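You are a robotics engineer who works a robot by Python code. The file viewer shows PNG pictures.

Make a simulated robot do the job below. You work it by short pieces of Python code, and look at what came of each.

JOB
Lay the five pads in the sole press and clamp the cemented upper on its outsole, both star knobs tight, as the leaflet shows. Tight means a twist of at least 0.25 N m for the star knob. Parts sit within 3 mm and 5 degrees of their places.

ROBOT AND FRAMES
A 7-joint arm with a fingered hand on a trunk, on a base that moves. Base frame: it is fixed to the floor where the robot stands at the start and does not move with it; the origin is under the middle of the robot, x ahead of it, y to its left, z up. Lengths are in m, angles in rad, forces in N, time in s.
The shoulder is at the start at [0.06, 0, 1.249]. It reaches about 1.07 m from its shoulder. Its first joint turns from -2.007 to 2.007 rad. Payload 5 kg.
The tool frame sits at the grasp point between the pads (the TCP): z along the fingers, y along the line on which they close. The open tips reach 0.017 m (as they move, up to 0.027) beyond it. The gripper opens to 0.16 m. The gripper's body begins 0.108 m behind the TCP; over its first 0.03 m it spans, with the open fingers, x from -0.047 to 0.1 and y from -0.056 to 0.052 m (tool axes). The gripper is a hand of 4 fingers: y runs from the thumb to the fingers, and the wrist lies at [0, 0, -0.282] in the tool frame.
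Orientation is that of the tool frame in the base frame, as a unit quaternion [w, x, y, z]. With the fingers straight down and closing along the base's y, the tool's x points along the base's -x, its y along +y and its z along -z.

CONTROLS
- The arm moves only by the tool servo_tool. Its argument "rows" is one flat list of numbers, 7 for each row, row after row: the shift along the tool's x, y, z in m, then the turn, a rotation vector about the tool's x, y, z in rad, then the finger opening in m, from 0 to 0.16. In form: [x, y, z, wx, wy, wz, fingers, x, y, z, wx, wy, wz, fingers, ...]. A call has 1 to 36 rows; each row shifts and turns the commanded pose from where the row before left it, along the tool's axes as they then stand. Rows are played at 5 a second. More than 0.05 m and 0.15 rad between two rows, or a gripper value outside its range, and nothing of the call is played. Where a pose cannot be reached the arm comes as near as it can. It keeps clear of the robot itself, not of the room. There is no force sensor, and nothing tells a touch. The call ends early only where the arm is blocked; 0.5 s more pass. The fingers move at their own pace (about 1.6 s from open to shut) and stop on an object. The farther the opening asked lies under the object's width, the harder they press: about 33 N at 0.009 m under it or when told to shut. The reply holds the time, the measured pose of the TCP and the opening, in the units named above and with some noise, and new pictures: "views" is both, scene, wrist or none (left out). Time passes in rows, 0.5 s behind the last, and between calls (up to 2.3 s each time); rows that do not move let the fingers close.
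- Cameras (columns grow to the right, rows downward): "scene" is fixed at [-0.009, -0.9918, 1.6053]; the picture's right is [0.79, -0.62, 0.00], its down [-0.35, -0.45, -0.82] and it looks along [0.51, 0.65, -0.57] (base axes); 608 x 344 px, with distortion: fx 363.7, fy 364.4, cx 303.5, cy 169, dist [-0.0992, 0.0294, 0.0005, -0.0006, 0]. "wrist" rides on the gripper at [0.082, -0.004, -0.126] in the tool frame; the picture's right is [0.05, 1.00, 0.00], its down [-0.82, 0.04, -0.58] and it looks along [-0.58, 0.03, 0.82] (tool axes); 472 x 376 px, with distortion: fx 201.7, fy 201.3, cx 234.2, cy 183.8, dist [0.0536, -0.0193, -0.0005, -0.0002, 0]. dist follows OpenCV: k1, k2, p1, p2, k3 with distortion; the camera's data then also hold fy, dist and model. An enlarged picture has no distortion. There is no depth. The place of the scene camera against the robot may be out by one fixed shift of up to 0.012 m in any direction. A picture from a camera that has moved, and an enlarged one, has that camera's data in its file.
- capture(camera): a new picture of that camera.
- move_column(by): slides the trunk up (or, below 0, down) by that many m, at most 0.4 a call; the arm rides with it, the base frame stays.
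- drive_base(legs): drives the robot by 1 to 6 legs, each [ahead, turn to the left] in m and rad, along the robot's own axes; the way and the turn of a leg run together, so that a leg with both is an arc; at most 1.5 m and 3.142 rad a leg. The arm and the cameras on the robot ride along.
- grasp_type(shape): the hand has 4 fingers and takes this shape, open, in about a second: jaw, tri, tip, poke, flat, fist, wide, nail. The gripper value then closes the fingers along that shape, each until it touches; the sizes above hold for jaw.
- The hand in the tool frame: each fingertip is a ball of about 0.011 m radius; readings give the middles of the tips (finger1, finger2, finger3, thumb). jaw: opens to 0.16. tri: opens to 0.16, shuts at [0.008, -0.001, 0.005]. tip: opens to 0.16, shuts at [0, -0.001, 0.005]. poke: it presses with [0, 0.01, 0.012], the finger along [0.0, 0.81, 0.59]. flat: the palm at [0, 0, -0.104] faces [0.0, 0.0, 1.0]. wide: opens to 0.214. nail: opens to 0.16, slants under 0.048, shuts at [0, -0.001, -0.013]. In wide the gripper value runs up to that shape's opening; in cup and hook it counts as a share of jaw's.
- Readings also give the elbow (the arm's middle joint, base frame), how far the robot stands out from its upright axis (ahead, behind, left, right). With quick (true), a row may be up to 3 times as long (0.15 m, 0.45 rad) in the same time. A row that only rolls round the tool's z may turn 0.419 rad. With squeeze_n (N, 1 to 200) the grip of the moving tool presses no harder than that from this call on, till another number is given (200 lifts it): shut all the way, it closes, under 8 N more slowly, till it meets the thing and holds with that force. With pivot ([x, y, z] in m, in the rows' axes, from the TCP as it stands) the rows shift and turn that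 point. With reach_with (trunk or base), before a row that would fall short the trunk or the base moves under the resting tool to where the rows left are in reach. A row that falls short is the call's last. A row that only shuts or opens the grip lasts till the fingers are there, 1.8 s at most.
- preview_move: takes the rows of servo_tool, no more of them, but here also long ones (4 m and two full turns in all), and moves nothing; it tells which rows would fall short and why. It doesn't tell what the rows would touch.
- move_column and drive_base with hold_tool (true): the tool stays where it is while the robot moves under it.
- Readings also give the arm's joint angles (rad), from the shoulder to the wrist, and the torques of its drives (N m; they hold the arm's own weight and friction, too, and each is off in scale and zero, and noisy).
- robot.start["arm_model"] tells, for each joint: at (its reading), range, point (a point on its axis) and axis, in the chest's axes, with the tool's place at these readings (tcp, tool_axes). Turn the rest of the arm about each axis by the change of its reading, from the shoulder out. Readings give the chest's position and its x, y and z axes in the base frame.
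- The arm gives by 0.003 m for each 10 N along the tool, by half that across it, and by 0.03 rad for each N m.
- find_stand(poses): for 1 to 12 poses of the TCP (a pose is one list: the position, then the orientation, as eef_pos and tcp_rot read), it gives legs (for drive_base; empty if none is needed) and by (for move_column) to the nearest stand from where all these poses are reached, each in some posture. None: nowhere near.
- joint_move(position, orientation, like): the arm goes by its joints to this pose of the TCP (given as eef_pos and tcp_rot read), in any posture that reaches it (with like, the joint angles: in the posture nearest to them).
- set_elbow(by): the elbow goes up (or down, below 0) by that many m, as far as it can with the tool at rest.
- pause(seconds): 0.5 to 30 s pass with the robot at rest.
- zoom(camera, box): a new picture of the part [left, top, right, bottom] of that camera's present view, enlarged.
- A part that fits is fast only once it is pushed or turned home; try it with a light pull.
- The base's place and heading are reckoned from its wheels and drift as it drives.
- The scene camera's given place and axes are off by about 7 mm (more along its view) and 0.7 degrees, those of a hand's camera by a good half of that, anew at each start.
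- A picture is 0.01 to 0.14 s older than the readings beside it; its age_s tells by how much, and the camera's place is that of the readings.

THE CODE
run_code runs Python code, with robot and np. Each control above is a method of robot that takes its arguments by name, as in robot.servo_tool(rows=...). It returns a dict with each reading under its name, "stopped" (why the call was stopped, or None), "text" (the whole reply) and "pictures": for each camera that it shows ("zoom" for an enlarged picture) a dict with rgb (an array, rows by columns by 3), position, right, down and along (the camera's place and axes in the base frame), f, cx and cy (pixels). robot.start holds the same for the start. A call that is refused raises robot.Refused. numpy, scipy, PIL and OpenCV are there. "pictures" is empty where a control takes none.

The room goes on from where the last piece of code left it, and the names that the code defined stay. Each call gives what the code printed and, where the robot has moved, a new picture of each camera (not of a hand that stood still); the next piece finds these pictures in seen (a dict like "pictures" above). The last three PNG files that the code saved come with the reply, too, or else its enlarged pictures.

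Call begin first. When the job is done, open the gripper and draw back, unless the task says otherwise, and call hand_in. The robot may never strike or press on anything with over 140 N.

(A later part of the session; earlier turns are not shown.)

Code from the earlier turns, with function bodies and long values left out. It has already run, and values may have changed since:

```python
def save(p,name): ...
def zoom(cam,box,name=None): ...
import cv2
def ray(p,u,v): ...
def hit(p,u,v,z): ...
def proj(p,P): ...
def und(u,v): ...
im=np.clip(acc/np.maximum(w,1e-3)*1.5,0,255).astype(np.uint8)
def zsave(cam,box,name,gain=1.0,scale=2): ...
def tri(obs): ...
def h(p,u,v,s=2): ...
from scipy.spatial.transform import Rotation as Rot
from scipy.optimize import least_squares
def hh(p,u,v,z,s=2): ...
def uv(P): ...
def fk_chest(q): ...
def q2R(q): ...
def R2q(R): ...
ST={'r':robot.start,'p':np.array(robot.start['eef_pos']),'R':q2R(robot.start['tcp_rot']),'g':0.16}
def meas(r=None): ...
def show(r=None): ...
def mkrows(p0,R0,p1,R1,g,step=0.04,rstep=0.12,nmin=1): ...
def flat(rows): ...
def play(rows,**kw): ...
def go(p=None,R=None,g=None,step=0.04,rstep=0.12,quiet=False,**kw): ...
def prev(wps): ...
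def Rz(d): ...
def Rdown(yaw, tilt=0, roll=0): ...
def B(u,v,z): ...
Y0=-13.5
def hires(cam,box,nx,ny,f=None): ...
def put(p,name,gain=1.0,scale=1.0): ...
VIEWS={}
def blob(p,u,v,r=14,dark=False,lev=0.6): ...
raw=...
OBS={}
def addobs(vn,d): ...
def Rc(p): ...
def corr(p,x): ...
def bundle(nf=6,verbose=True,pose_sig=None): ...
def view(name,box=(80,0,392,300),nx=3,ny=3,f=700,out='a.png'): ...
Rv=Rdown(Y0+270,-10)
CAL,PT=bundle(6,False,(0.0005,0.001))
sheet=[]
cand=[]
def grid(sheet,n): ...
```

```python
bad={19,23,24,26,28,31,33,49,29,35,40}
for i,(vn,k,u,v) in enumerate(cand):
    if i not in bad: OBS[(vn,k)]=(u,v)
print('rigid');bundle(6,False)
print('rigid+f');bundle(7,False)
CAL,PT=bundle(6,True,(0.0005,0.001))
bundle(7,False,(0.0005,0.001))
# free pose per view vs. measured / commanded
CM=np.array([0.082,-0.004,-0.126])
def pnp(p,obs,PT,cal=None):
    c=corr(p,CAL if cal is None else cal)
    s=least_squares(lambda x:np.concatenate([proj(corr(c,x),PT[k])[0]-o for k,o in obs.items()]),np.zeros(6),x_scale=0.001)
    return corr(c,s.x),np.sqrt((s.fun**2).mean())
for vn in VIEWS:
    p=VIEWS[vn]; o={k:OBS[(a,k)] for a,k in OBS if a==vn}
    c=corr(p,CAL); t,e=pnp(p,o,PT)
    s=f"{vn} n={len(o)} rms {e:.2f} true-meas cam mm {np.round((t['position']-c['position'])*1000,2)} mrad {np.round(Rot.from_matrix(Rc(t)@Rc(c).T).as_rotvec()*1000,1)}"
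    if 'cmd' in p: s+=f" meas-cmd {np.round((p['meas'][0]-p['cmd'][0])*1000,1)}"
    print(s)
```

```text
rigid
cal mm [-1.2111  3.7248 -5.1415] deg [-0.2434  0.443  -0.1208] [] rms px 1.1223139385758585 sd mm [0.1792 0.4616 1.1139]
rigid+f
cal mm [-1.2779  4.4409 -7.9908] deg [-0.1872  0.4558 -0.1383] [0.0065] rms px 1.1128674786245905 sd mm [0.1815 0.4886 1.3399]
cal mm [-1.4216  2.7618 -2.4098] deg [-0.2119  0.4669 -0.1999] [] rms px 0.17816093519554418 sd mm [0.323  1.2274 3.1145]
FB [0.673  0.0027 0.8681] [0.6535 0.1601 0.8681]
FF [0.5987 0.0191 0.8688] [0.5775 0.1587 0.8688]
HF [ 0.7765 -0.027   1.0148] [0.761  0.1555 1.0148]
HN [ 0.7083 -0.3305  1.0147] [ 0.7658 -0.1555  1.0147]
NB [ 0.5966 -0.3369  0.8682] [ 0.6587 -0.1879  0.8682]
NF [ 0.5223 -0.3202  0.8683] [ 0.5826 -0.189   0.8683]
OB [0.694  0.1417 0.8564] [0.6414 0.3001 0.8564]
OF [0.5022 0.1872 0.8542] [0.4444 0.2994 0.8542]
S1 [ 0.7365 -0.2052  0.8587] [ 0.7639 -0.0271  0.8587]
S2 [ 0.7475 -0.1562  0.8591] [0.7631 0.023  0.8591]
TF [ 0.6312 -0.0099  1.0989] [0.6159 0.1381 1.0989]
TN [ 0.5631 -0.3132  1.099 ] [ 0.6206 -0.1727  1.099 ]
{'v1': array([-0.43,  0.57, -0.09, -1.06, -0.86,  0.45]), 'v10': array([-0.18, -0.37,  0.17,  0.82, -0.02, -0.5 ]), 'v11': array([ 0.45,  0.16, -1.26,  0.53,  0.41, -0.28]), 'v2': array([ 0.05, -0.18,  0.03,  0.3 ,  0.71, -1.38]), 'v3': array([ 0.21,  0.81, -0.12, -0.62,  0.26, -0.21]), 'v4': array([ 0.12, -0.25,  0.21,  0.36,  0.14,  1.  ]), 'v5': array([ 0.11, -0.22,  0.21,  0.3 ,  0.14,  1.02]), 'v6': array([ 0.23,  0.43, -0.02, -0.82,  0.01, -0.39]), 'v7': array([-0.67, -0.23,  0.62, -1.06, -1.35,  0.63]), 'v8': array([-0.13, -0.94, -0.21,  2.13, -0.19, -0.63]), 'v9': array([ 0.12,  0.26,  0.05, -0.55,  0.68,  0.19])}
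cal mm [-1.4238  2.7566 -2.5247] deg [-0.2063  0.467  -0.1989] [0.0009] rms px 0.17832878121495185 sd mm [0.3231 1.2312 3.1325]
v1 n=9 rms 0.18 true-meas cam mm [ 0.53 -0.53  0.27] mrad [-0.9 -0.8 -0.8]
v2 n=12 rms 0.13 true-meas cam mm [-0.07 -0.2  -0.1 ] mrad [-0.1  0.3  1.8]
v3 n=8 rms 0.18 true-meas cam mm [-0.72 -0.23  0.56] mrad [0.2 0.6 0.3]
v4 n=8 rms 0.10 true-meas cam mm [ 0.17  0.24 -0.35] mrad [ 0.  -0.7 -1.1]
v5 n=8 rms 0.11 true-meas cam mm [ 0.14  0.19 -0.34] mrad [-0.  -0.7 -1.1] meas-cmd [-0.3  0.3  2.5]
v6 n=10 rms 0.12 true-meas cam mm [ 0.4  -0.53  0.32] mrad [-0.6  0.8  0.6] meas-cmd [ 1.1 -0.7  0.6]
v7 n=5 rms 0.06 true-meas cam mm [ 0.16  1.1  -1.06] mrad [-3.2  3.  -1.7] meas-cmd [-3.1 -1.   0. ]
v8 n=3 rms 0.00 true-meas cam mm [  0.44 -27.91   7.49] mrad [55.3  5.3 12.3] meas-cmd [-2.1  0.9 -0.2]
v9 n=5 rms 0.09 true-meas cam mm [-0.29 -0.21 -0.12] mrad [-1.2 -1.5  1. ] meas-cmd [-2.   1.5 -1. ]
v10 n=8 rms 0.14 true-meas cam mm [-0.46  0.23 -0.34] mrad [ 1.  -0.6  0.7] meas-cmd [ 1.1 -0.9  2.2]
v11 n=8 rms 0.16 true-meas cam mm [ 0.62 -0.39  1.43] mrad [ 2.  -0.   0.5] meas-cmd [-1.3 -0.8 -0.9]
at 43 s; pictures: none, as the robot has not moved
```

```python
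prev([(B(0.45,0.10,1.17),Rdown(Y0+290,20)),(B(0.45,0.10,1.0),Rdown(Y0+290,20)),(B(0.46,0.0,0.98),Rdown(Y0+270,-20))])
go(B(0.45,0.10,1.17),Rdown(Y0+290,20)); 
go(B(0.45,0.10,1.0),Rdown(Y0+290,20)); view('v12',out='a.png')
go(B(0.46,0.0,0.98),Rdown(Y0+270,-20)); view('v13',out='b.png')
```

```text
every row is in reach
fingertips at the last pose, as now bent (base frame): [[0.54, -0.098, 0.986], [0.534, -0.125, 0.976], [0.527, -0.153, 0.965], [0.357, -0.083, 0.978]]
t 46.2 pos [ 0.4599 -0.0076  1.1701] err mm [-1.   0.5  0.1] rot err deg [ 0.42 -0.01 -0.15] gap 0.1599 stopped None
   q [-1.477, 0.312, -0.679, 2.201, -0.414, 1.0, 0.304] tq [0.38, -15.15, -2.23, -8.43, -0.34, 0.3, 0.0] elbow [0.1872, -0.028, 1.7081] chest z 1.3497
t 47.7 pos [ 0.4592 -0.0072  0.9999] err mm [-1.7  0.9 -0.1] rot err deg [ 0.33  0.22 -0.2 ] gap 0.1599 stopped None
   q [-1.304, 0.726, -0.487, 2.197, -0.073, 0.543, 0.356] tq [1.05, -20.68, -4.37, -4.46, -0.2, 0.23, 0.03] elbow [0.2633, 0.0801, 1.6154] chest z 1.3497
t 50.6 pos [ 0.446  -0.1068  0.9815] err mm [-1.2  0.9  1.5] rot err deg [ 0.44 -0.04 -0.12] gap 0.1599 stopped None
   q [0.454, 0.731, 0.545, 2.477, 0.14, 0.021, -0.173] tq [0.41, -16.86, 4.97, -1.74, -0.11, 0.1, -0.1] elbow [0.347, -0.3198, 1.6146] chest z 1.3497
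at 51 s; pictures: scene, wrist, a.png, b.png
```

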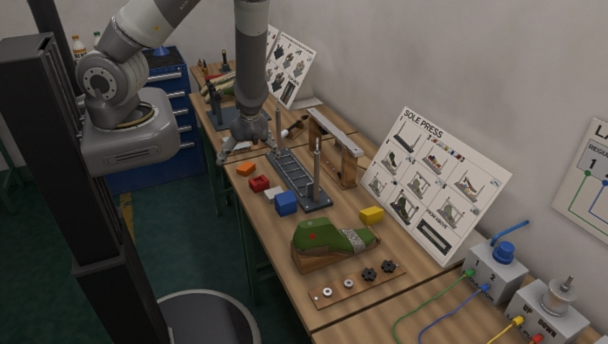

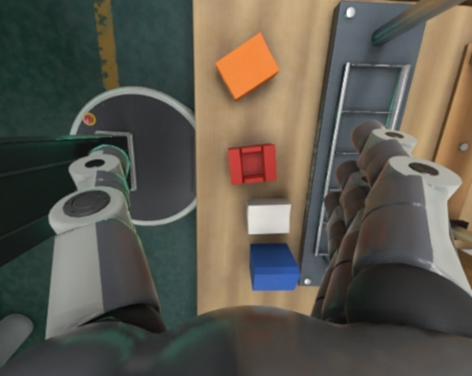

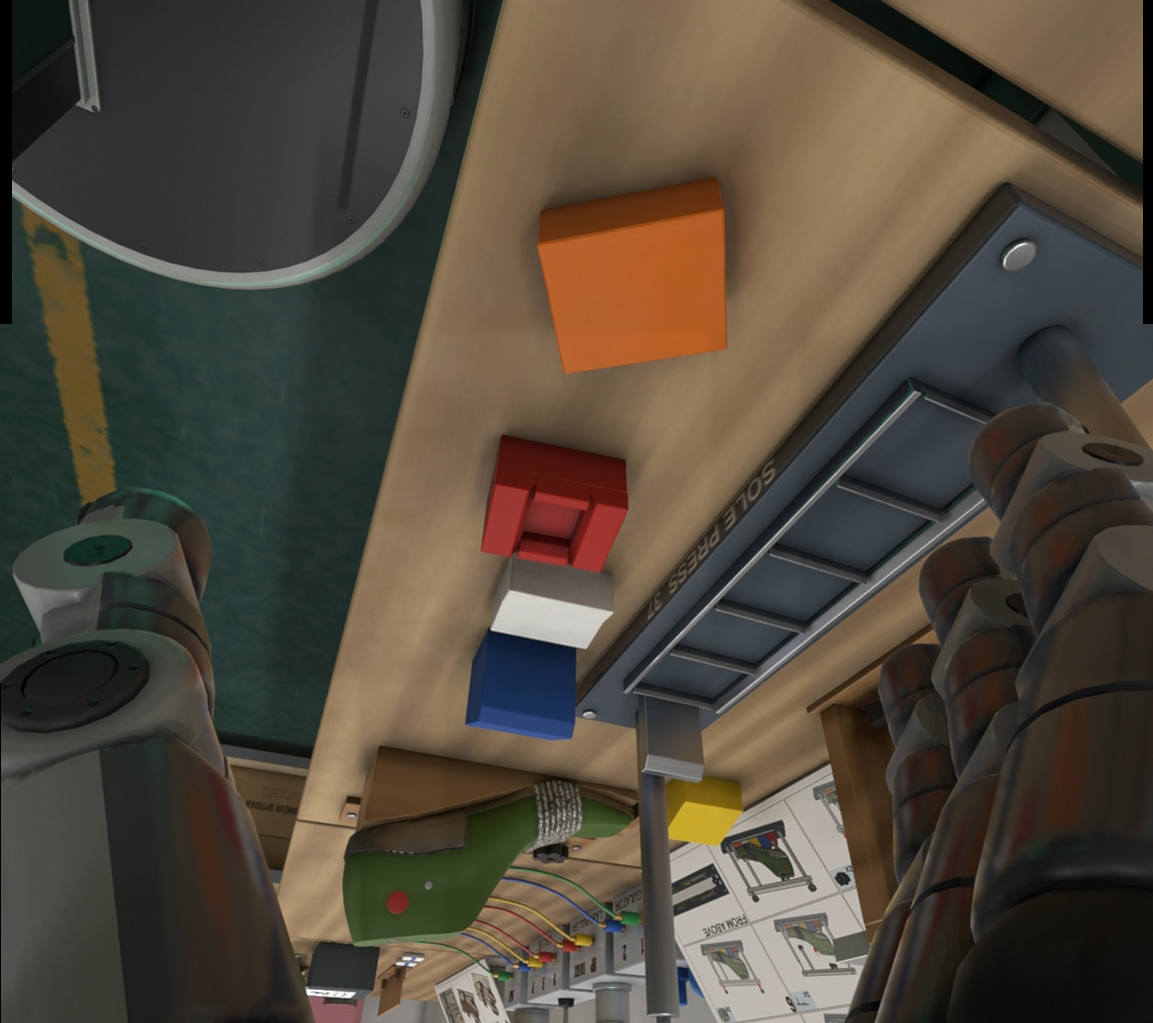

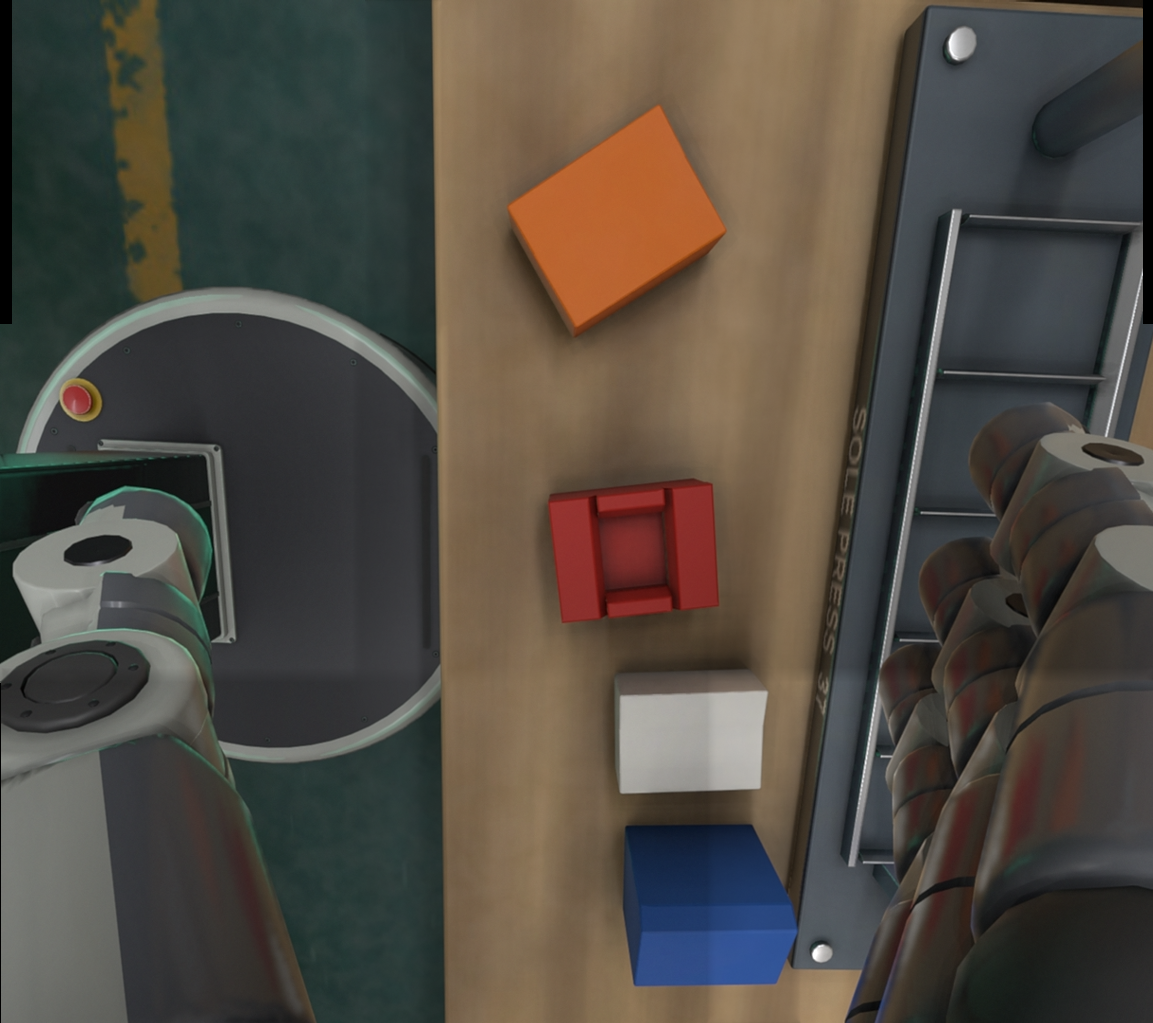

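```python
prev([(B(0.47,-0.02,1.02),Rdown(Y0+360,5)),(B(0.46,-0.14,1.03),Rdown(Y0+360+70,15))])
go(B(0.47,-0.02,1.02),Rdown(Y0+360,5)); view('v14',box=(60,0,412,300),out='a.png')
go(B(0.46,-0.14,1.03),Rdown(Y0+360+70,15)); view('v15',out='b.png')
```

```text
would fall short: row 5, 6, 7 (row 5: joint 4 at its end (1 is at the shoulder); short by 0.011 m and 0.105 rad; another posture of the arm reaches the last pose; with reach_with the robot looks for a place from which the rows are in reach)
fingertips at the last pose, as now bent (base frame): [[0.322, -0.215, 1.018], [0.338, -0.191, 1.026], [0.354, -0.167, 1.034], [0.49, -0.293, 1.027]]
t 54.4 pos [ 0.4506 -0.1289  1.0201] err mm [-1.7  0.5  0.1] rot err deg [ 0.36 -0.01 -0.05] gap 0.1599 stopped None
   q [-0.243, 0.449, 0.099, 2.506, -0.6, 0.143, -0.712] tq [-0.16, -17.39, 0.99, -4.37, 0.13, -0.06, -0.03] elbow [0.3162, -0.1526, 1.6808] chest z 1.35
t 55.9 pos [ 0.4423 -0.1545  1.0239] err mm [27.8 89.3 -6.1] rot err deg [ -2.52   8.35 -54.09] gap 0.1599 stopped None
   q [-0.033, 0.435, 0.183, 2.557, -0.75, 0.065, -0.93] tq [-0.17, -15.51, 0.72, -4.44, 0.06, -0.05, 0.07] elbow [0.3082, -0.1891, 1.6848] chest z 1.35
at 56 s; pictures: scene, wrist, a.png, b.png
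```

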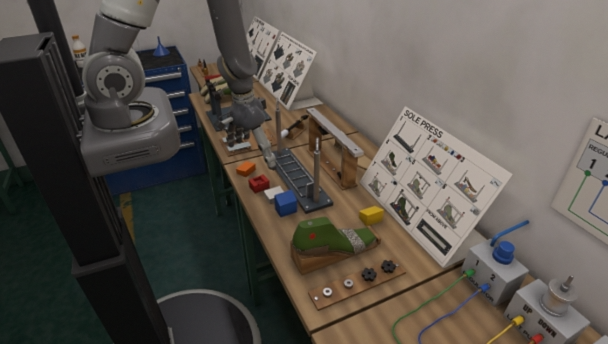

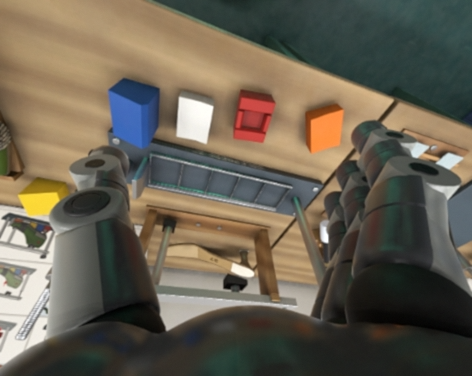

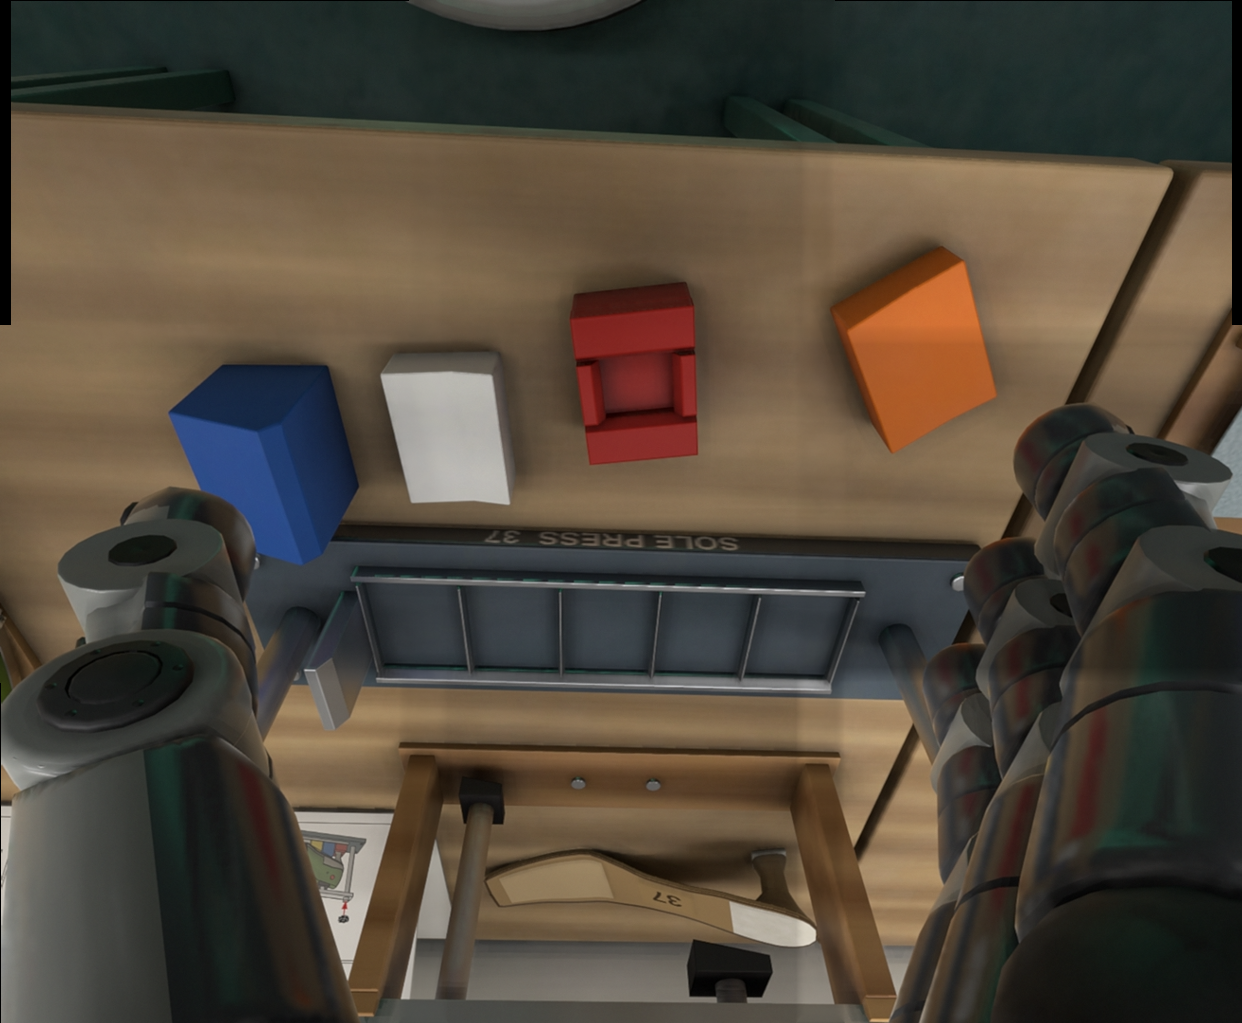

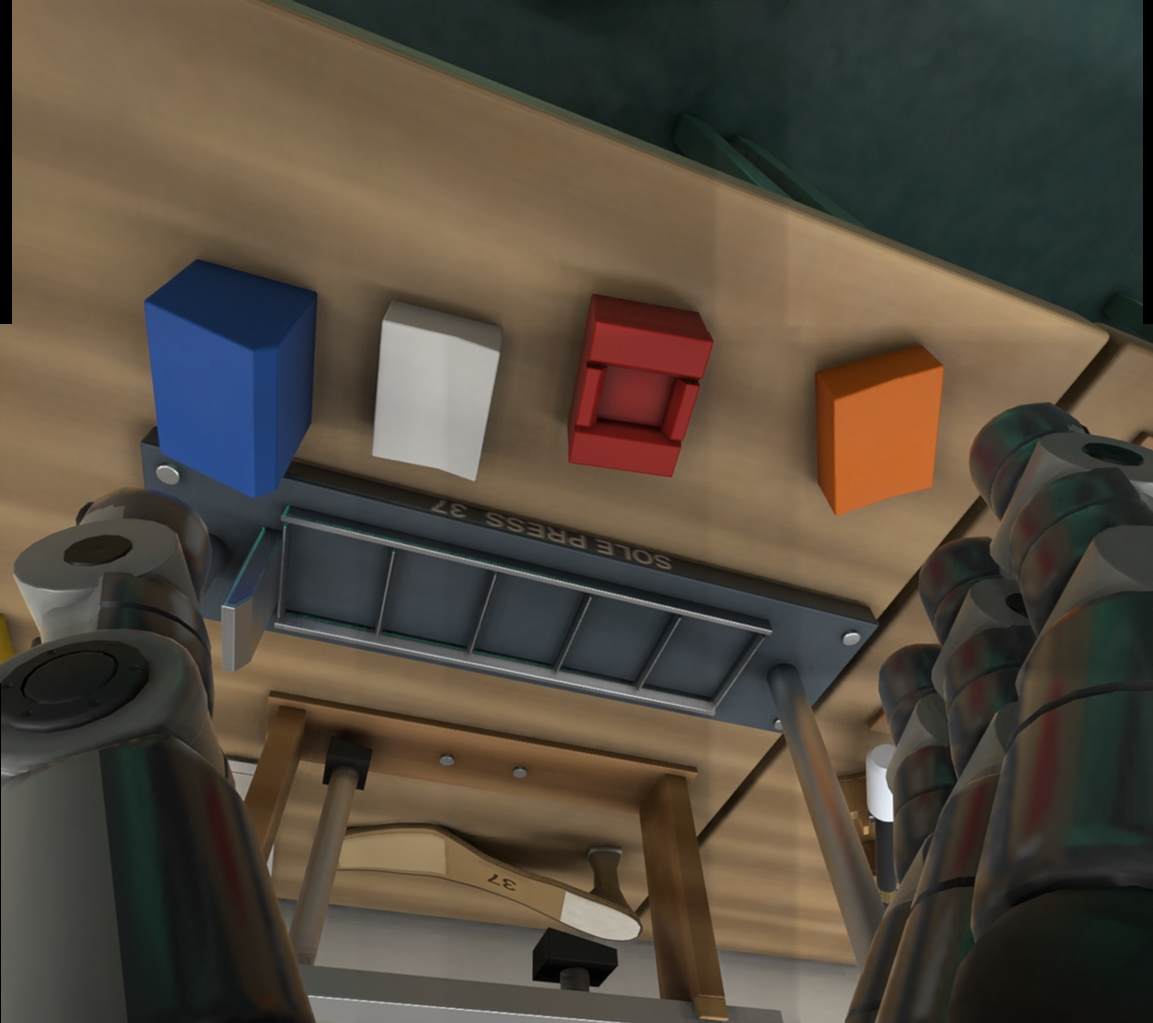

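```python
ST['p'],ST['R']=meas()
def play(rows,check=True,tol=(0.008,0.06),**kw):
    for i in range(0,len(rows),36):
        ch=rows[i:i+36]
        if check and np.abs(np.array(ch)[:,:6]).max()>1e-9:
            t=robot.preview_move(rows=flat(ch))['text']
            if not t.startswith('every row'): raise RuntimeError('preview: '+t)
        r=robot.servo_tool(rows=flat(ch),**kw); ST['r']=r
        for w in ch:
            ST['p']=ST['p']+ST['R']@np.array(w[:3]); ST['R']=ST['R']@Rot.from_rotvec(w[3:6]).as_matrix(); ST['g']=w[6]
        p,R=meas(r)
        if r['stopped'] or np.linalg.norm(p-ST['p'])>tol[0] or Rot.from_matrix(R@ST['R'].T).magnitude()>tol[1]:
            show(); print('STOPPED/SHORT',r['text']); ST['p'],ST['R']=p,R; raise RuntimeError('stopped')
    return r
addobs('v12',dict(FF=(1018,255),NF=(589,714)))
addobs('v13',dict(FF=(960,45),NF=(821,952)))
addobs('v14',dict(S1=(578,784),S2=(653,785)))
addobs('v15',dict(NF=(167,474),FF=(851,637),S1=(447,760),S2=(520,773)))
# pad top corners: name = colour + (f/b: front(-u)/back) + (n/h: near(-v)/heel side(+v))
pc={'v1':dict(Wfn=(425,365),Wfh=(494,363),Wbn=(430,458),Wbh=(499,457),Rfn=(543,324),Rfh=(615,317),Rbn=(552,421),Rbh=(621,413),Ofn=(705,336),Ofh=(766,299),Obn=(745,416),Obh=(803,380),Bfn=(298,369),Bbn=(306,466)),
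'v2':dict(Wfn=(767,371),Wfh=(766,441),Wbn=(678,374),Wbh=(679,444),Rfn=(798,489),Rfh=(799,557),Rbn=(711,495),Rbh=(716,563),Ofn=(768,625),Ofh=(800,679),Obn=(699,663),Obh=(733,717),Bfn=(782,237),Bbn=(686,236)),
'v3':dict(Wfn=(694,572),Wfh=(629,576),Wbn=(699,487),Wbh=(626,488),Rfn=(582,609),Rfh=(517,615),Rbn=(576,527),Rbh=(506,533),Ofn=(433,600),Ofh=(384,626),Obn=(381,530),Obh=(331,562),Bfn=(815,579),Bbn=(827,492)),
'v4':dict(Wfn=(386,555),Wfh=(378,491),Wbn=(475,553),Wbh=(472,487),Rfn=(332,443),Rfh=(315,367),Rbn=(428,434),Rbh=(416,357),Ofn=(321,254),Ofh=(269,179),Obn=(407,187),Obh=(356,110),Bfn=(398,668),Bbn=(483,667)),
'v12':dict(Wfn=(492,632),Wfh=(503,593),Wbn=(588,647),Wbh=(613,611),Rfn=(481,551),Rfh=(492,482),Rbn=(603,569),Rbh=(626,507),Ofn=(566,373),Ofh=(538,244),Obn=(727,348),Obh=(723,210)),
'v13':dict(Wfn=(620,793),Wfh=(615,695),Wbn=(760,789),Wbh=(767,690),Rfn=(562,622),Rfh=(550,495),Rbn=(718,606),Rbh=(713,484),Ofn=(574,334),Ofh=(508,208),Obn=(726,231),Obh=(660,105),Bfn=(634,984),Bbn=(778,983)),
'v14':dict(Wfn=(381,374),Wfh=(495,375),Wbn=(411,502),Wbh=(510,503),Rfn=(570,319),Rfh=(693,305),Rbn=(590,464),Rbh=(698,454),Ofn=(845,331),Ofh=(964,262),Obn=(893,452),Obh=(996,398),Bfn=(170,412)),
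'v15':dict(Wfn=(383,319),Wfh=(500,350),Wbn=(373,456),Wbh=(475,479),Rfn=(595,322),Rfh=(713,342),Rbn=(575,463),Rbh=(672,476),Ofn=(832,395),Ofh=(943,366),Obn=(836,514),Obh=(934,485),Bfn=(145,302),Bbn=(160,449))}
for vn,d in pc.items():
    for k,o in d.items(): OBS[(vn,k)]=(float(o[0]),float(o[1]))
def bundle(nf=6,verbose=True,pose_sig=(0.0007,0.0012)):
    names=sorted({k for _,k in OBS if sum(1 for (a,b) in OBS if b==k)>=2}); vns=sorted({a for a,_ in OBS})
    keys=[k for k in OBS if k[1] in names]; n=len(names)
    X0=np.array([tri([(VIEWS[a],*OBS[(a,b)]) for (a,b) in OBS if b==k])[0] for k in names])
    vi=np.array([vns.index(a) for a,b in keys]);pi=np.array([names.index(b) for a,b in keys]);o=np.array([OBS[k] for k in keys])
    sg=np.array([0.3 if len(b)==2 else 0.8 for a,b in keys])[:,None]
    R0=np.array([Rc(VIEWS[a]) for a in vns]);C0=np.array([VIEWS[a]['position'] for a in vns]);K=np.array([[VIEWS[a]['f'],VIEWS[a]['cx'],VIEWS[a]['cy']] for a in vns])
    def cams(x):
        d=x[nf+3*n:].reshape(-1,6)
        return C0+R0@x[:3]+d[:,:3], Rot.from_rotvec(d[:,3:]).as_matrix()@R0@Rot.from_rotvec(x[3:6]).as_matrix(),d
    def res(x):
        X=x[nf:nf+3*n].reshape(-1,3);C,R,d=cams(x)
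        c=np.einsum('ni,nij->nj',X[pi]-C[vi],R[vi]);f=K[vi,:1]*(1+(x[6] if nf>6 else 0))
        e=((c[:,:2]/c[:,2:]*f+K[vi,1:]-o)/sg).ravel(); e=np.sign(e)*np.sqrt(2*4*(np.sqrt(1+e**2/4)-1))
        return np.r_[e,x[:3]/0.003,x[3:6]/0.006,(d/np.array([pose_sig[0]]*3+[pose_sig[1]]*3)).ravel()]
    s=least_squares(res,np.r_[np.zeros(nf),X0.ravel(),np.zeros(6*len(vns))],x_scale=0.001)
    e=s.fun[:2*len(keys)].reshape(-1,2)*sg;cov=np.linalg.inv(s.jac.T@s.jac);sd=np.sqrt(np.diag(cov))
    C,R,d=cams(s.x)
    print('cal mm',s.x[:3]*1000,'deg',np.degrees(s.x[3:6]),s.x[6:nf],'rms px',np.sqrt((e**2).mean()),'sd mm',sd[:3]*1000,'pose rms',np.sqrt((d**2).mean(0))*1000)
    P={k:x for k,x in zip(names,s.x[nf:nf+3*n].reshape(-1,3))}
    if verbose:
        for i,k in enumerate(names): print(k,P[k],uv(P[k]),np.round(sd[nf+3*i:nf+3*i+3]*1000,1))
        for k,ee in zip(keys,e):
            if np.abs(ee).max()>2: print('  res',k,ee)
    T={}
    for i,a in enumerate(vns):
        q=dict(VIEWS[a]);q['position']=C[i];q['right'],q['down'],q['along']=R[i].T;T[a]=q
    return s.x[:nf],P,T
CAL,PT,TV=bundle(6); _=bundle(7,False)
```

```text
cal mm [-1.364   2.1919 -0.6956] deg [-0.2487  0.392  -0.0648] [] rms px 0.9668693930176011 sd mm [0.3039 0.5463 1.1423] pose rms [0.4723 0.5573 0.5611 0.983  0.7165 0.8585]
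Bbn [ 0.4937 -0.3033  0.8963] [ 0.5509 -0.1792  0.8963] [0.5 0.5 1.2]
Bfn [ 0.4381 -0.292   0.897 ] [ 0.4942 -0.1813  0.897 ] [0.5 0.5 1.1]
FB [0.6729 0.0021 0.8668] [0.6536 0.1595 0.8668] [0.5 0.5 1.2]
FF [0.5988 0.0188 0.8672] [0.5776 0.1584 0.8672] [0.5 0.4 1.1]
HF [ 0.7763 -0.0277  1.0132] [0.7611 0.1547 1.0132] [0.5 0.6 1.1]
HN [ 0.7072 -0.3307  1.0136] [ 0.7648 -0.1559  1.0136] [0.5 0.5 1.1]
NB [ 0.5956 -0.3367  0.8675] [ 0.6577 -0.1879  0.8675] [0.4 0.5 1.2]
NF [ 0.5216 -0.3197  0.8676] [ 0.5818 -0.1887  0.8676] [0.4 0.4 1.1]
OB [0.6944 0.1409 0.8552] [0.642  0.2995 0.8552] [0.7 0.7 1.3]
OF [0.5027 0.1875 0.8521] [0.4448 0.2999 0.8521] [0.8 1.5 2.1]
Obh [0.4999 0.0174 0.8719] [0.4818 0.1339 0.8719] [0.5 0.4 1.1]
Obn [ 0.5153 -0.0233  0.8759] [0.5063 0.098  0.8759] [0.4 0.4 1.1]
Ofh [ 0.4463 -0.0024  0.8715] [0.4344 0.1021 0.8715] [0.5 0.5 1.1]
Ofn [ 0.4614 -0.044   0.8753] [0.4587 0.0651 0.8753] [0.4 0.4 1.1]
Rbh [ 0.4989 -0.103   0.8799] [0.509  0.0166 0.8799] [0.4 0.3 1.1]
Rbn [ 0.4954 -0.1473  0.88  ] [ 0.516  -0.0272  0.88  ] [0.3 0.3 1.1]
Rfh [ 0.4412 -0.0979  0.8803] [0.4518 0.0081 0.8803] [0.4 0.4 1.1]
Rfn [ 0.4375 -0.1424  0.881 ] [ 0.4586 -0.036   0.881 ] [0.4 0.4 1.1]
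S1 [ 0.7358 -0.2058  0.8574] [ 0.7633 -0.0278  0.8574] [0.4 0.5 1.1]
S2 [ 0.747  -0.1569  0.8575] [0.7628 0.0223 0.8575] [0.5 0.5 1.1]
TF [ 0.6313 -0.0103  1.0974] [0.616  0.1377 1.0974] [0.4 0.5 1.2]
TN [ 0.5623 -0.3129  1.0978] [ 0.6198 -0.1726  1.0978] [0.4 0.4 1.2]
Wbh [ 0.5109 -0.1862  0.8738] [ 0.5402 -0.0615  0.8738] [0.4 0.3 1.1]
Wbn [ 0.5038 -0.23    0.8714] [ 0.5435 -0.1056  0.8714] [0.4 0.4 1.1]
Wfh [ 0.4531 -0.1767  0.8761] [ 0.4817 -0.0657  0.8761] [0.4 0.4 1.2]
Wfn [ 0.4466 -0.2203  0.8725] [ 0.4857 -0.1096  0.8725] [0.4 0.4 1.2]
  res ('v2', 'Rbn') [-0.6306  2.6965]
  res ('v2', 'Ofn') [4.2234 4.2745]
  res ('v2', 'Obn') [3.6026 5.3152]
  res ('v3', 'Wbh') [2.729  1.6667]
  res ('v4', 'Rbh') [-2.0658 -0.8567]
  res ('v4', 'Ofn') [-0.7857  2.2808]
  res ('v4', 'Ofh') [ 0.5093 -2.1119]
  res ('v4', 'Obn') [-2.5876  3.9616]
  res ('v12', 'Wfh') [ 3.5047 -2.0674]
  res ('v12', 'Rfh') [3.0544 0.0195]
  res ('v12', 'Rbn') [-2.0922  1.2654]
  res ('v12', 'Rbh') [2.1051 0.5815]
  res ('v13', 'Wfh') [2.4901 0.4766]
  res ('v13', 'Rfh') [-1.3895  3.731 ]
  res ('v13', 'Ofn') [ 1.859  -2.6579]
  res ('v13', 'Bbn') [-3.0934 -0.3456]
  res ('v14', 'Rfh') [2.1177 0.9575]
  res ('v15', 'Rbn') [-4.1889 -1.486 ]
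  res ('v15', 'Ofn') [-0.9614  2.2521]
  res ('v15', 'Obh') [-2.1587  1.2066]
cal mm [-1.3636  2.1869 -0.6961] deg [-0.2485  0.3919 -0.0648] [0.0001] rms px 0.9668409486239328 sd mm [0.304  0.5512 1.1424] pose rms [0.472  0.5579 0.5614 0.9816 0.7205 0.8588]
at 56 s; pictures: none, as the robot has not moved
```

```python
for k in [('v2','Ofn'),('v2','Obn'),('v4','Obn'),('v15','Rbn'),('v13','Rfh'),('v12','Wfh')]: OBS.pop(k,None)
CAL,PT,TV=bundle(6,False)
dv=(PT['FF']-PT['NF']+PT['FB']-PT['NB']+PT['TF']-PT['TN']);dv[2]=0;V=dv/np.linalg.norm(dv);U=np.array([V[1],-V[0],0])
Y0=np.degrees(np.arctan2(U[1],U[0]));O=(PT['TN']+PT['TF'])/2;O[2]=0
print(Y0,O)
def P(u,v,z): return O+u*U+v*V+np.array([0,0,z])
def pc_(X): X=np.array(X)-O; return np.array([X@U,X@V,X[...,2]]).T
for k,X in PT.items(): print(k,np.round(pc_(X)*1000,1))
def ortho(c,z,ur,vr,s=4000,gridmm=10,gain=1.0):
    # picture: right = -v (toe to the right), down = -u (towards the robot)
    W=int((vr[1]-vr[0])*s);H=int((ur[1]-ur[0])*s)
    pts=[(0,0),(W,0),(W,H),(0,H)]
    src=proj(c,[P(ur[1]-y/s,vr[1]-x/s,z) for x,y in pts])
    M=cv2.getPerspectiveTransform(np.float32(src),np.float32(pts))
    im=cv2.warpPerspective(c['rgb'],M,(W,H),flags=cv2.INTER_CUBIC)
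    im=np.clip(im*float(gain),0,255).astype(np.uint8)
    if gridmm:
        for v in np.arange(np.ceil(vr[0]*1000/gridmm)*gridmm,vr[1]*1000,gridmm):
            x=int(round((vr[1]-v/1000)*s))
            cv2.putText(im,'%d'%v,(x-12,12),0,0.38,(0,255,255),1)
            for u in np.arange(np.ceil(ur[0]*1000/gridmm)*gridmm,ur[1]*1000,gridmm):
                y=int(round((ur[1]-u/1000)*s)); cv2.circle(im,(x,y),1,(0,255,255),-1)
        for u in np.arange(np.ceil(ur[0]*1000/gridmm)*gridmm,ur[1]*1000,gridmm):
            cv2.putText(im,'%d'%u,(0,int(round((ur[1]-u/1000)*s))+4),0,0.38,(0,255,255),1)
    return im
put(np.vstack([ortho(TV[k],0.871,(-0.05,0.05),(-0.19,0.19),gain=1.4) for k in ['v1','v3','v2','v15']]),'a.png')
```

```text
cal mm [-1.3442  2.0834 -0.5299] deg [-0.25    0.3951 -0.0738] [] rms px 0.7407205592745287 sd mm [0.3041 0.5464 1.1421] pose rms [0.4537 0.5471 0.5411 0.9933 0.6556 0.8392]
-12.837336282395327 [ 0.5968 -0.1616  0.    ]
Bbn [ -69.  -161.1  896. ]
Bfn [-125.8 -162.5  896.6]
FB [ 37.9 176.6 866.4]
FF [-38.2 176.4 867. ]
HF [ 145.3  170.5 1012.9]
HN [ 145.3 -140.3 1013.3]
NB [  37.8 -171.   867.2]
NF [ -38.2 -170.9  867.3]
OB [ 27.9 316.7 854.9]
OF [-169.5  319.9  851.1]
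Obh [-134.4  153.   871.8]
Obn [-110.6  116.6  876.6]
Ofh [-182.2  121.8  871.4]
Ofn [-158.4   84.6  875.5]
Rbh [-108.5   35.4  879.7]
Rbn [-102.    -8.9  879.1]
Rfh [-166.1   27.3  880.2]
Rfn [-159.6  -16.6  880.8]
S1 [145.4 -12.1 857.1]
S2 [145.4  38.  857.2]
TF [  -0.   155.2 1097. ]
TN [   0.  -155.2 1097.6]
Wbh [-78.3 -43.1 873.6]
Wbn [-75.5 -87.3 871.1]
Wfh [-136.6  -46.6  874.8]
Wfn [-133.4  -90.6  872.2]
at 56 s; pictures: a.png
```

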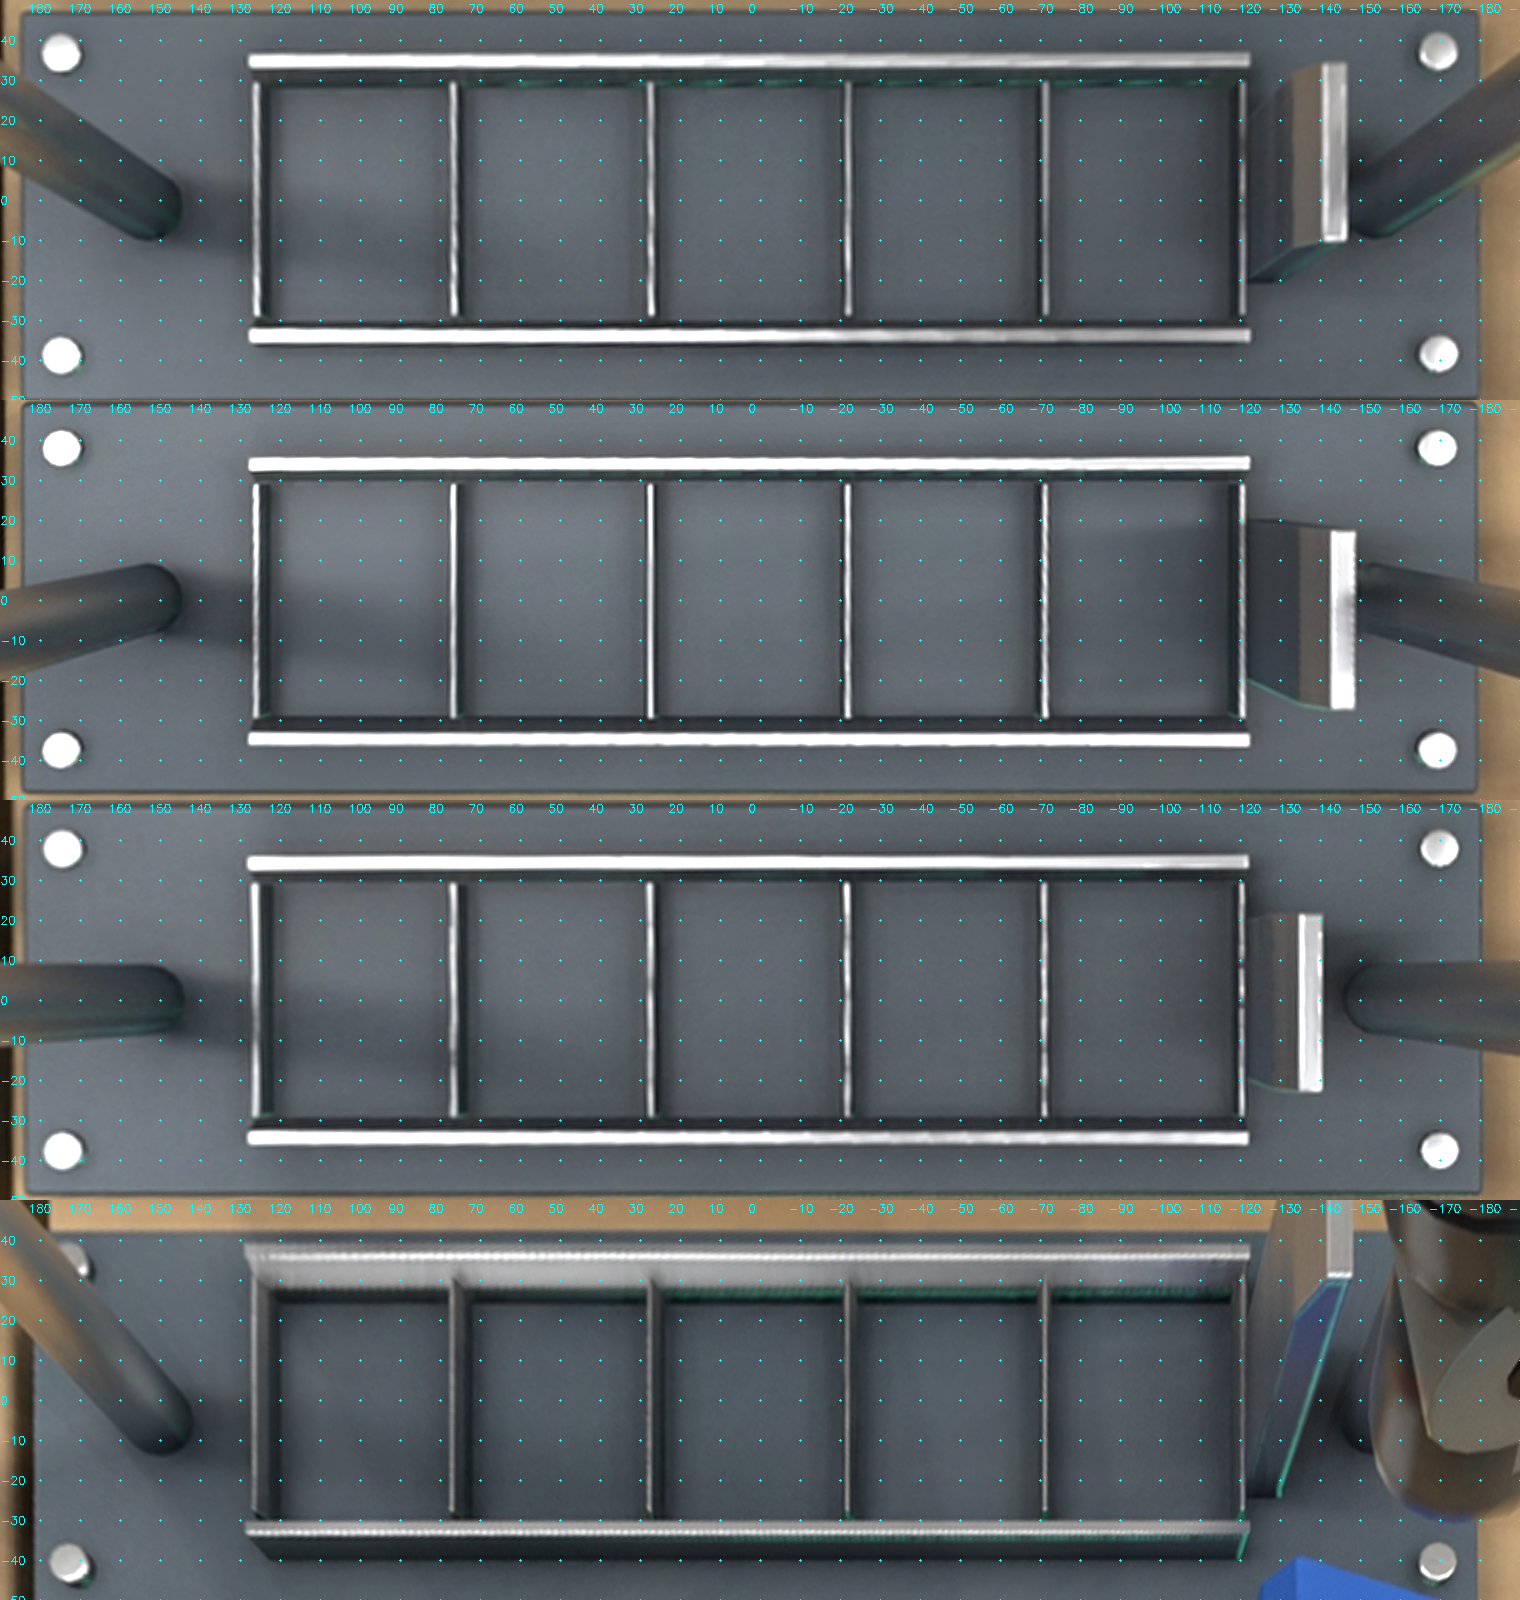

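```python
put(grid([ortho(TV[k],0.880,(-0.175,-0.095),(-0.03,0.05),s=7000,gain=1.7) for k in ['v13','v14','v12','v3','v2','v15']],3),'a.png')
print(im.shape)
put(im[165:235,570:985],'b.png',scale=4)
```

```text
(1300, 1500, 3)
at 56 s; pictures: a.png, b.png
```

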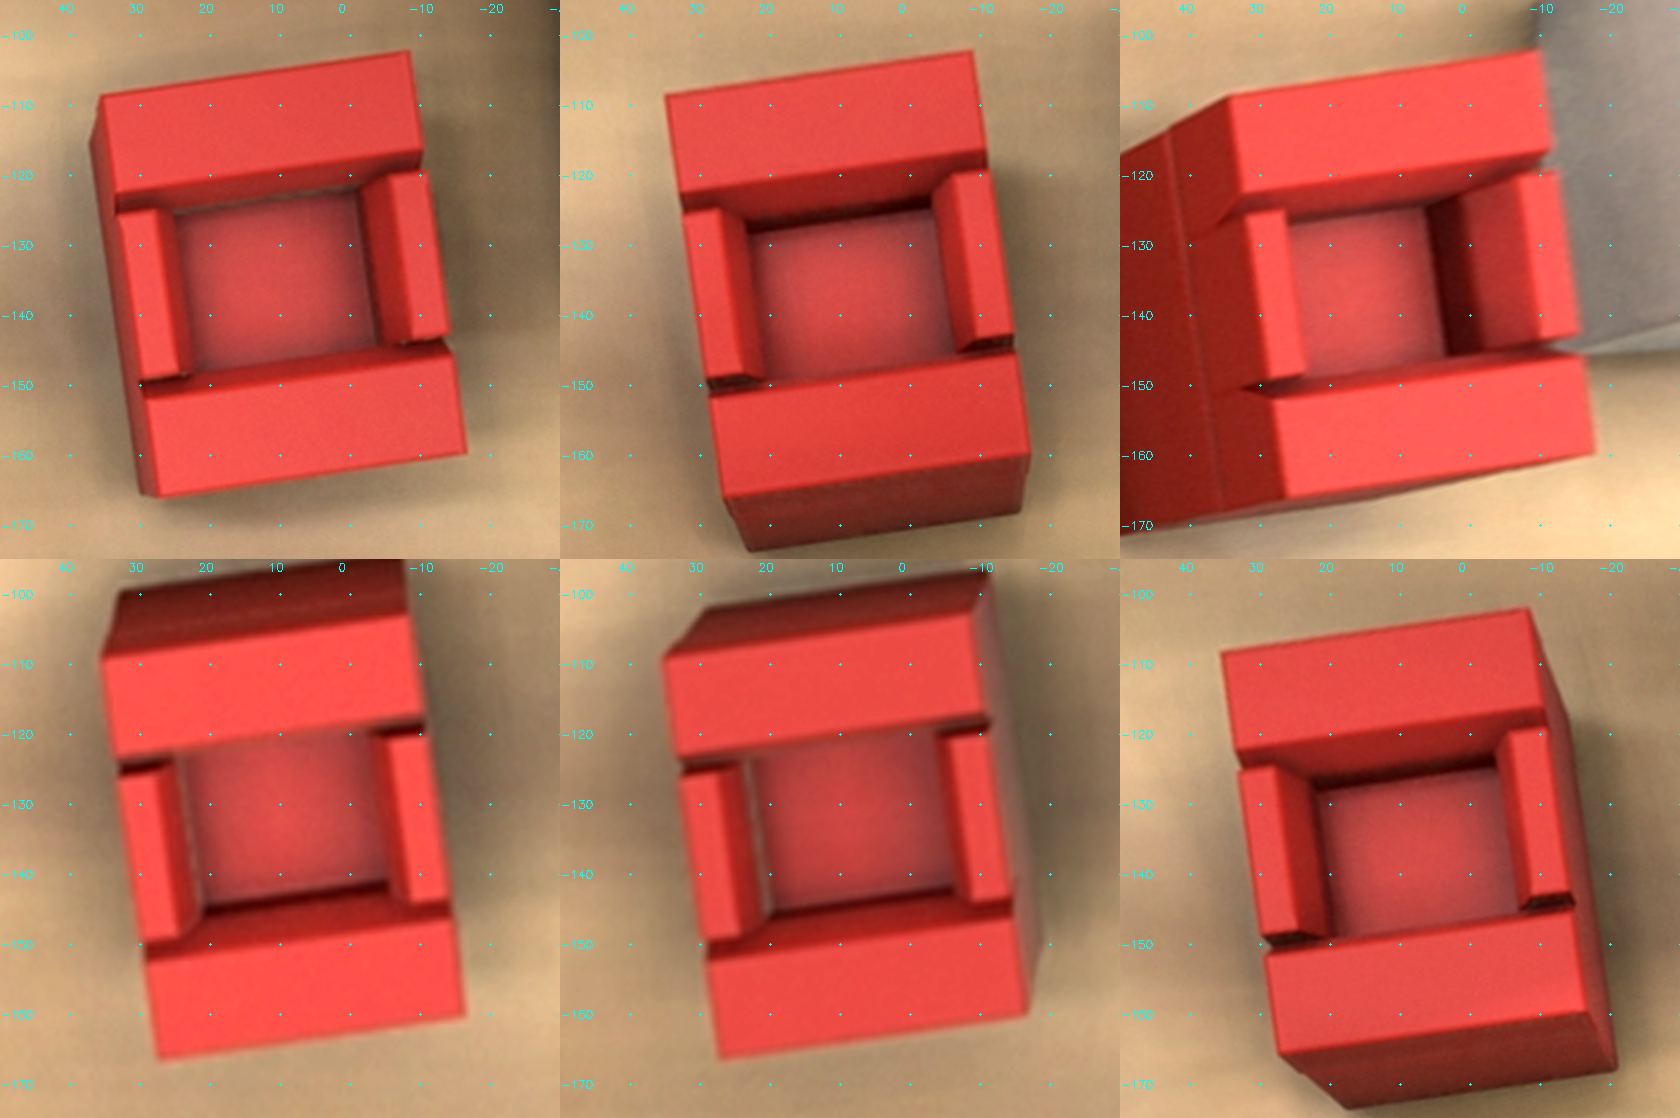

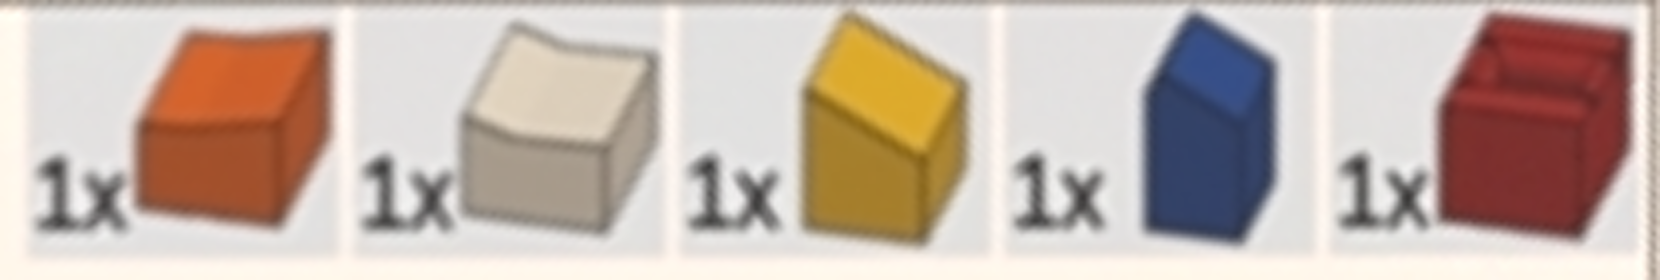

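```python
go(P(-0.12,0.0,1.05),Rdown(Y0+360,0))
go(P(-0.13,0.0,1.05),Rdown(Y0+270,0))
def shape(s):
    r=robot.grasp_type(shape=s); ST['r']=r; ST['g']=0.16; return r
def grip(g,sq=None,n=1,quiet=False):
    kw={} if sq is None else dict(squeeze_n=sq)
    r=play([[0,0,0,0,0,0,g]]*n,**kw)
    if not quiet: print('gap',r['finger_gap'],'tips',r['fingertips'])
    return r
ims=[];ims2=[]
for s in ['jaw','tri','tip']:
    r=shape(s);print(s,r['fingertips'])
    for g in [0.08,0.058,0.03]:
        grip(g)
        if g==0.058:
            ims.append(zoom('scene',[205,55,305,175])['rgb']); ims2.append(robot.capture(camera='wrist')['pictures']['wrist']['rgb'])
put(np.hstack([i[:,120:490] for i in ims]),'a.png',1.7,1.6);put(np.hstack(ims2),'b.png',1.2)
```

```text
t 57.4 pos [ 0.479  -0.1345  1.0503] err mm [-0.8  0.5  0.3] rot err deg [-0.37 -0.19  0.32] gap 0.1599 stopped None
   q [0.07, 0.45, 0.401, 2.367, -0.592, 0.457, -0.962] tq [0.56, -16.8, 2.93, -5.52, 0.1, -0.06, 0.02] elbow [0.3068, -0.2045, 1.6804] chest z 1.35
t 60.5 pos [ 0.4722 -0.1318  1.0507] err mm [2.1 0.9 0.7] rot err deg [-0.41 -0.04  0.01] gap 0.1599 stopped None
   q [-0.286, 0.407, 0.028, 2.395, -0.147, 0.393, 0.248] tq [-0.25, -17.01, 0.36, -5.93, -0.09, -0.08, -0.06] elbow [0.3043, -0.1471, 1.6891] chest z 1.35
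jaw [[0.0299, 0.09, 0.0057], [-0.0002, 0.09, 0.0056], [-0.0297, 0.0899, 0.0065], [0.0003, -0.0921, 0.0037]]
gap 0.0719 tips [[0.0296, 0.0471, 0.0065], [-0.0001, 0.0469, 0.0059], [-0.0304, 0.0467, 0.0059], [0.0005, -0.049, 0.0044]]
gap 0.0569 tips [[0.03, 0.0394, 0.0067], [0.0003, 0.0402, 0.0063], [-0.0295, 0.0398, 0.0068], [0.0, -0.0411, 0.0041]]
gap 0.0299 tips [[0.0306, 0.0253, 0.0062], [0.0002, 0.0255, 0.0061], [-0.0296, 0.0254, 0.0058], [-0.0002, -0.026, 0.0029]]
tri [[0.0295, 0.0879, 0.0073], [-0.0003, 0.0884, 0.0074], [-0.0296, 0.1221, -0.0119], [-0.0001, -0.0871, 0.0063]]
gap 0.0799 tips [[0.0299, 0.049, 0.0062], [-0.0002, 0.0495, 0.0057], [-0.0296, 0.1189, -0.0096], [0.0004, -0.0533, 0.0039]]
gap 0.0557 tips [[0.0296, 0.0384, 0.0059], [0.0, 0.0386, 0.0067], [-0.03, 0.1249, -0.0145], [-0.0001, -0.0411, 0.0035]]
gap 0.0279 tips [[0.0304, 0.023, 0.0062], [0.0, 0.0229, 0.0059], [-0.0292, 0.1233, -0.0143], [-0.0004, -0.0241, 0.0031]]
tip [[0.0298, 0.1206, -0.0115], [-0.0003, 0.0886, 0.0064], [-0.0301, 0.1246, -0.0144], [0.0005, -0.09, 0.005]]
gap 0.0805 tips [[0.0297, 0.1238, -0.0132], [0.001, 0.0495, 0.0059], [-0.0298, 0.1232, -0.0141], [0.0004, -0.0535, 0.0037]]
gap 0.0537 tips [[0.0303, 0.1211, -0.0109], [-0.0005, 0.0358, 0.0055], [-0.0295, 0.1234, -0.0146], [-0.0001, -0.0397, 0.0039]]
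gap 0.0273 tips [[0.0298, 0.1235, -0.0144], [0.001, 0.0197, 0.0052], [-0.0306, 0.1236, -0.0141], [0.0004, -0.0244, 0.0025]]
at 77 s; pictures: scene, wrist, a.png, b.png
```

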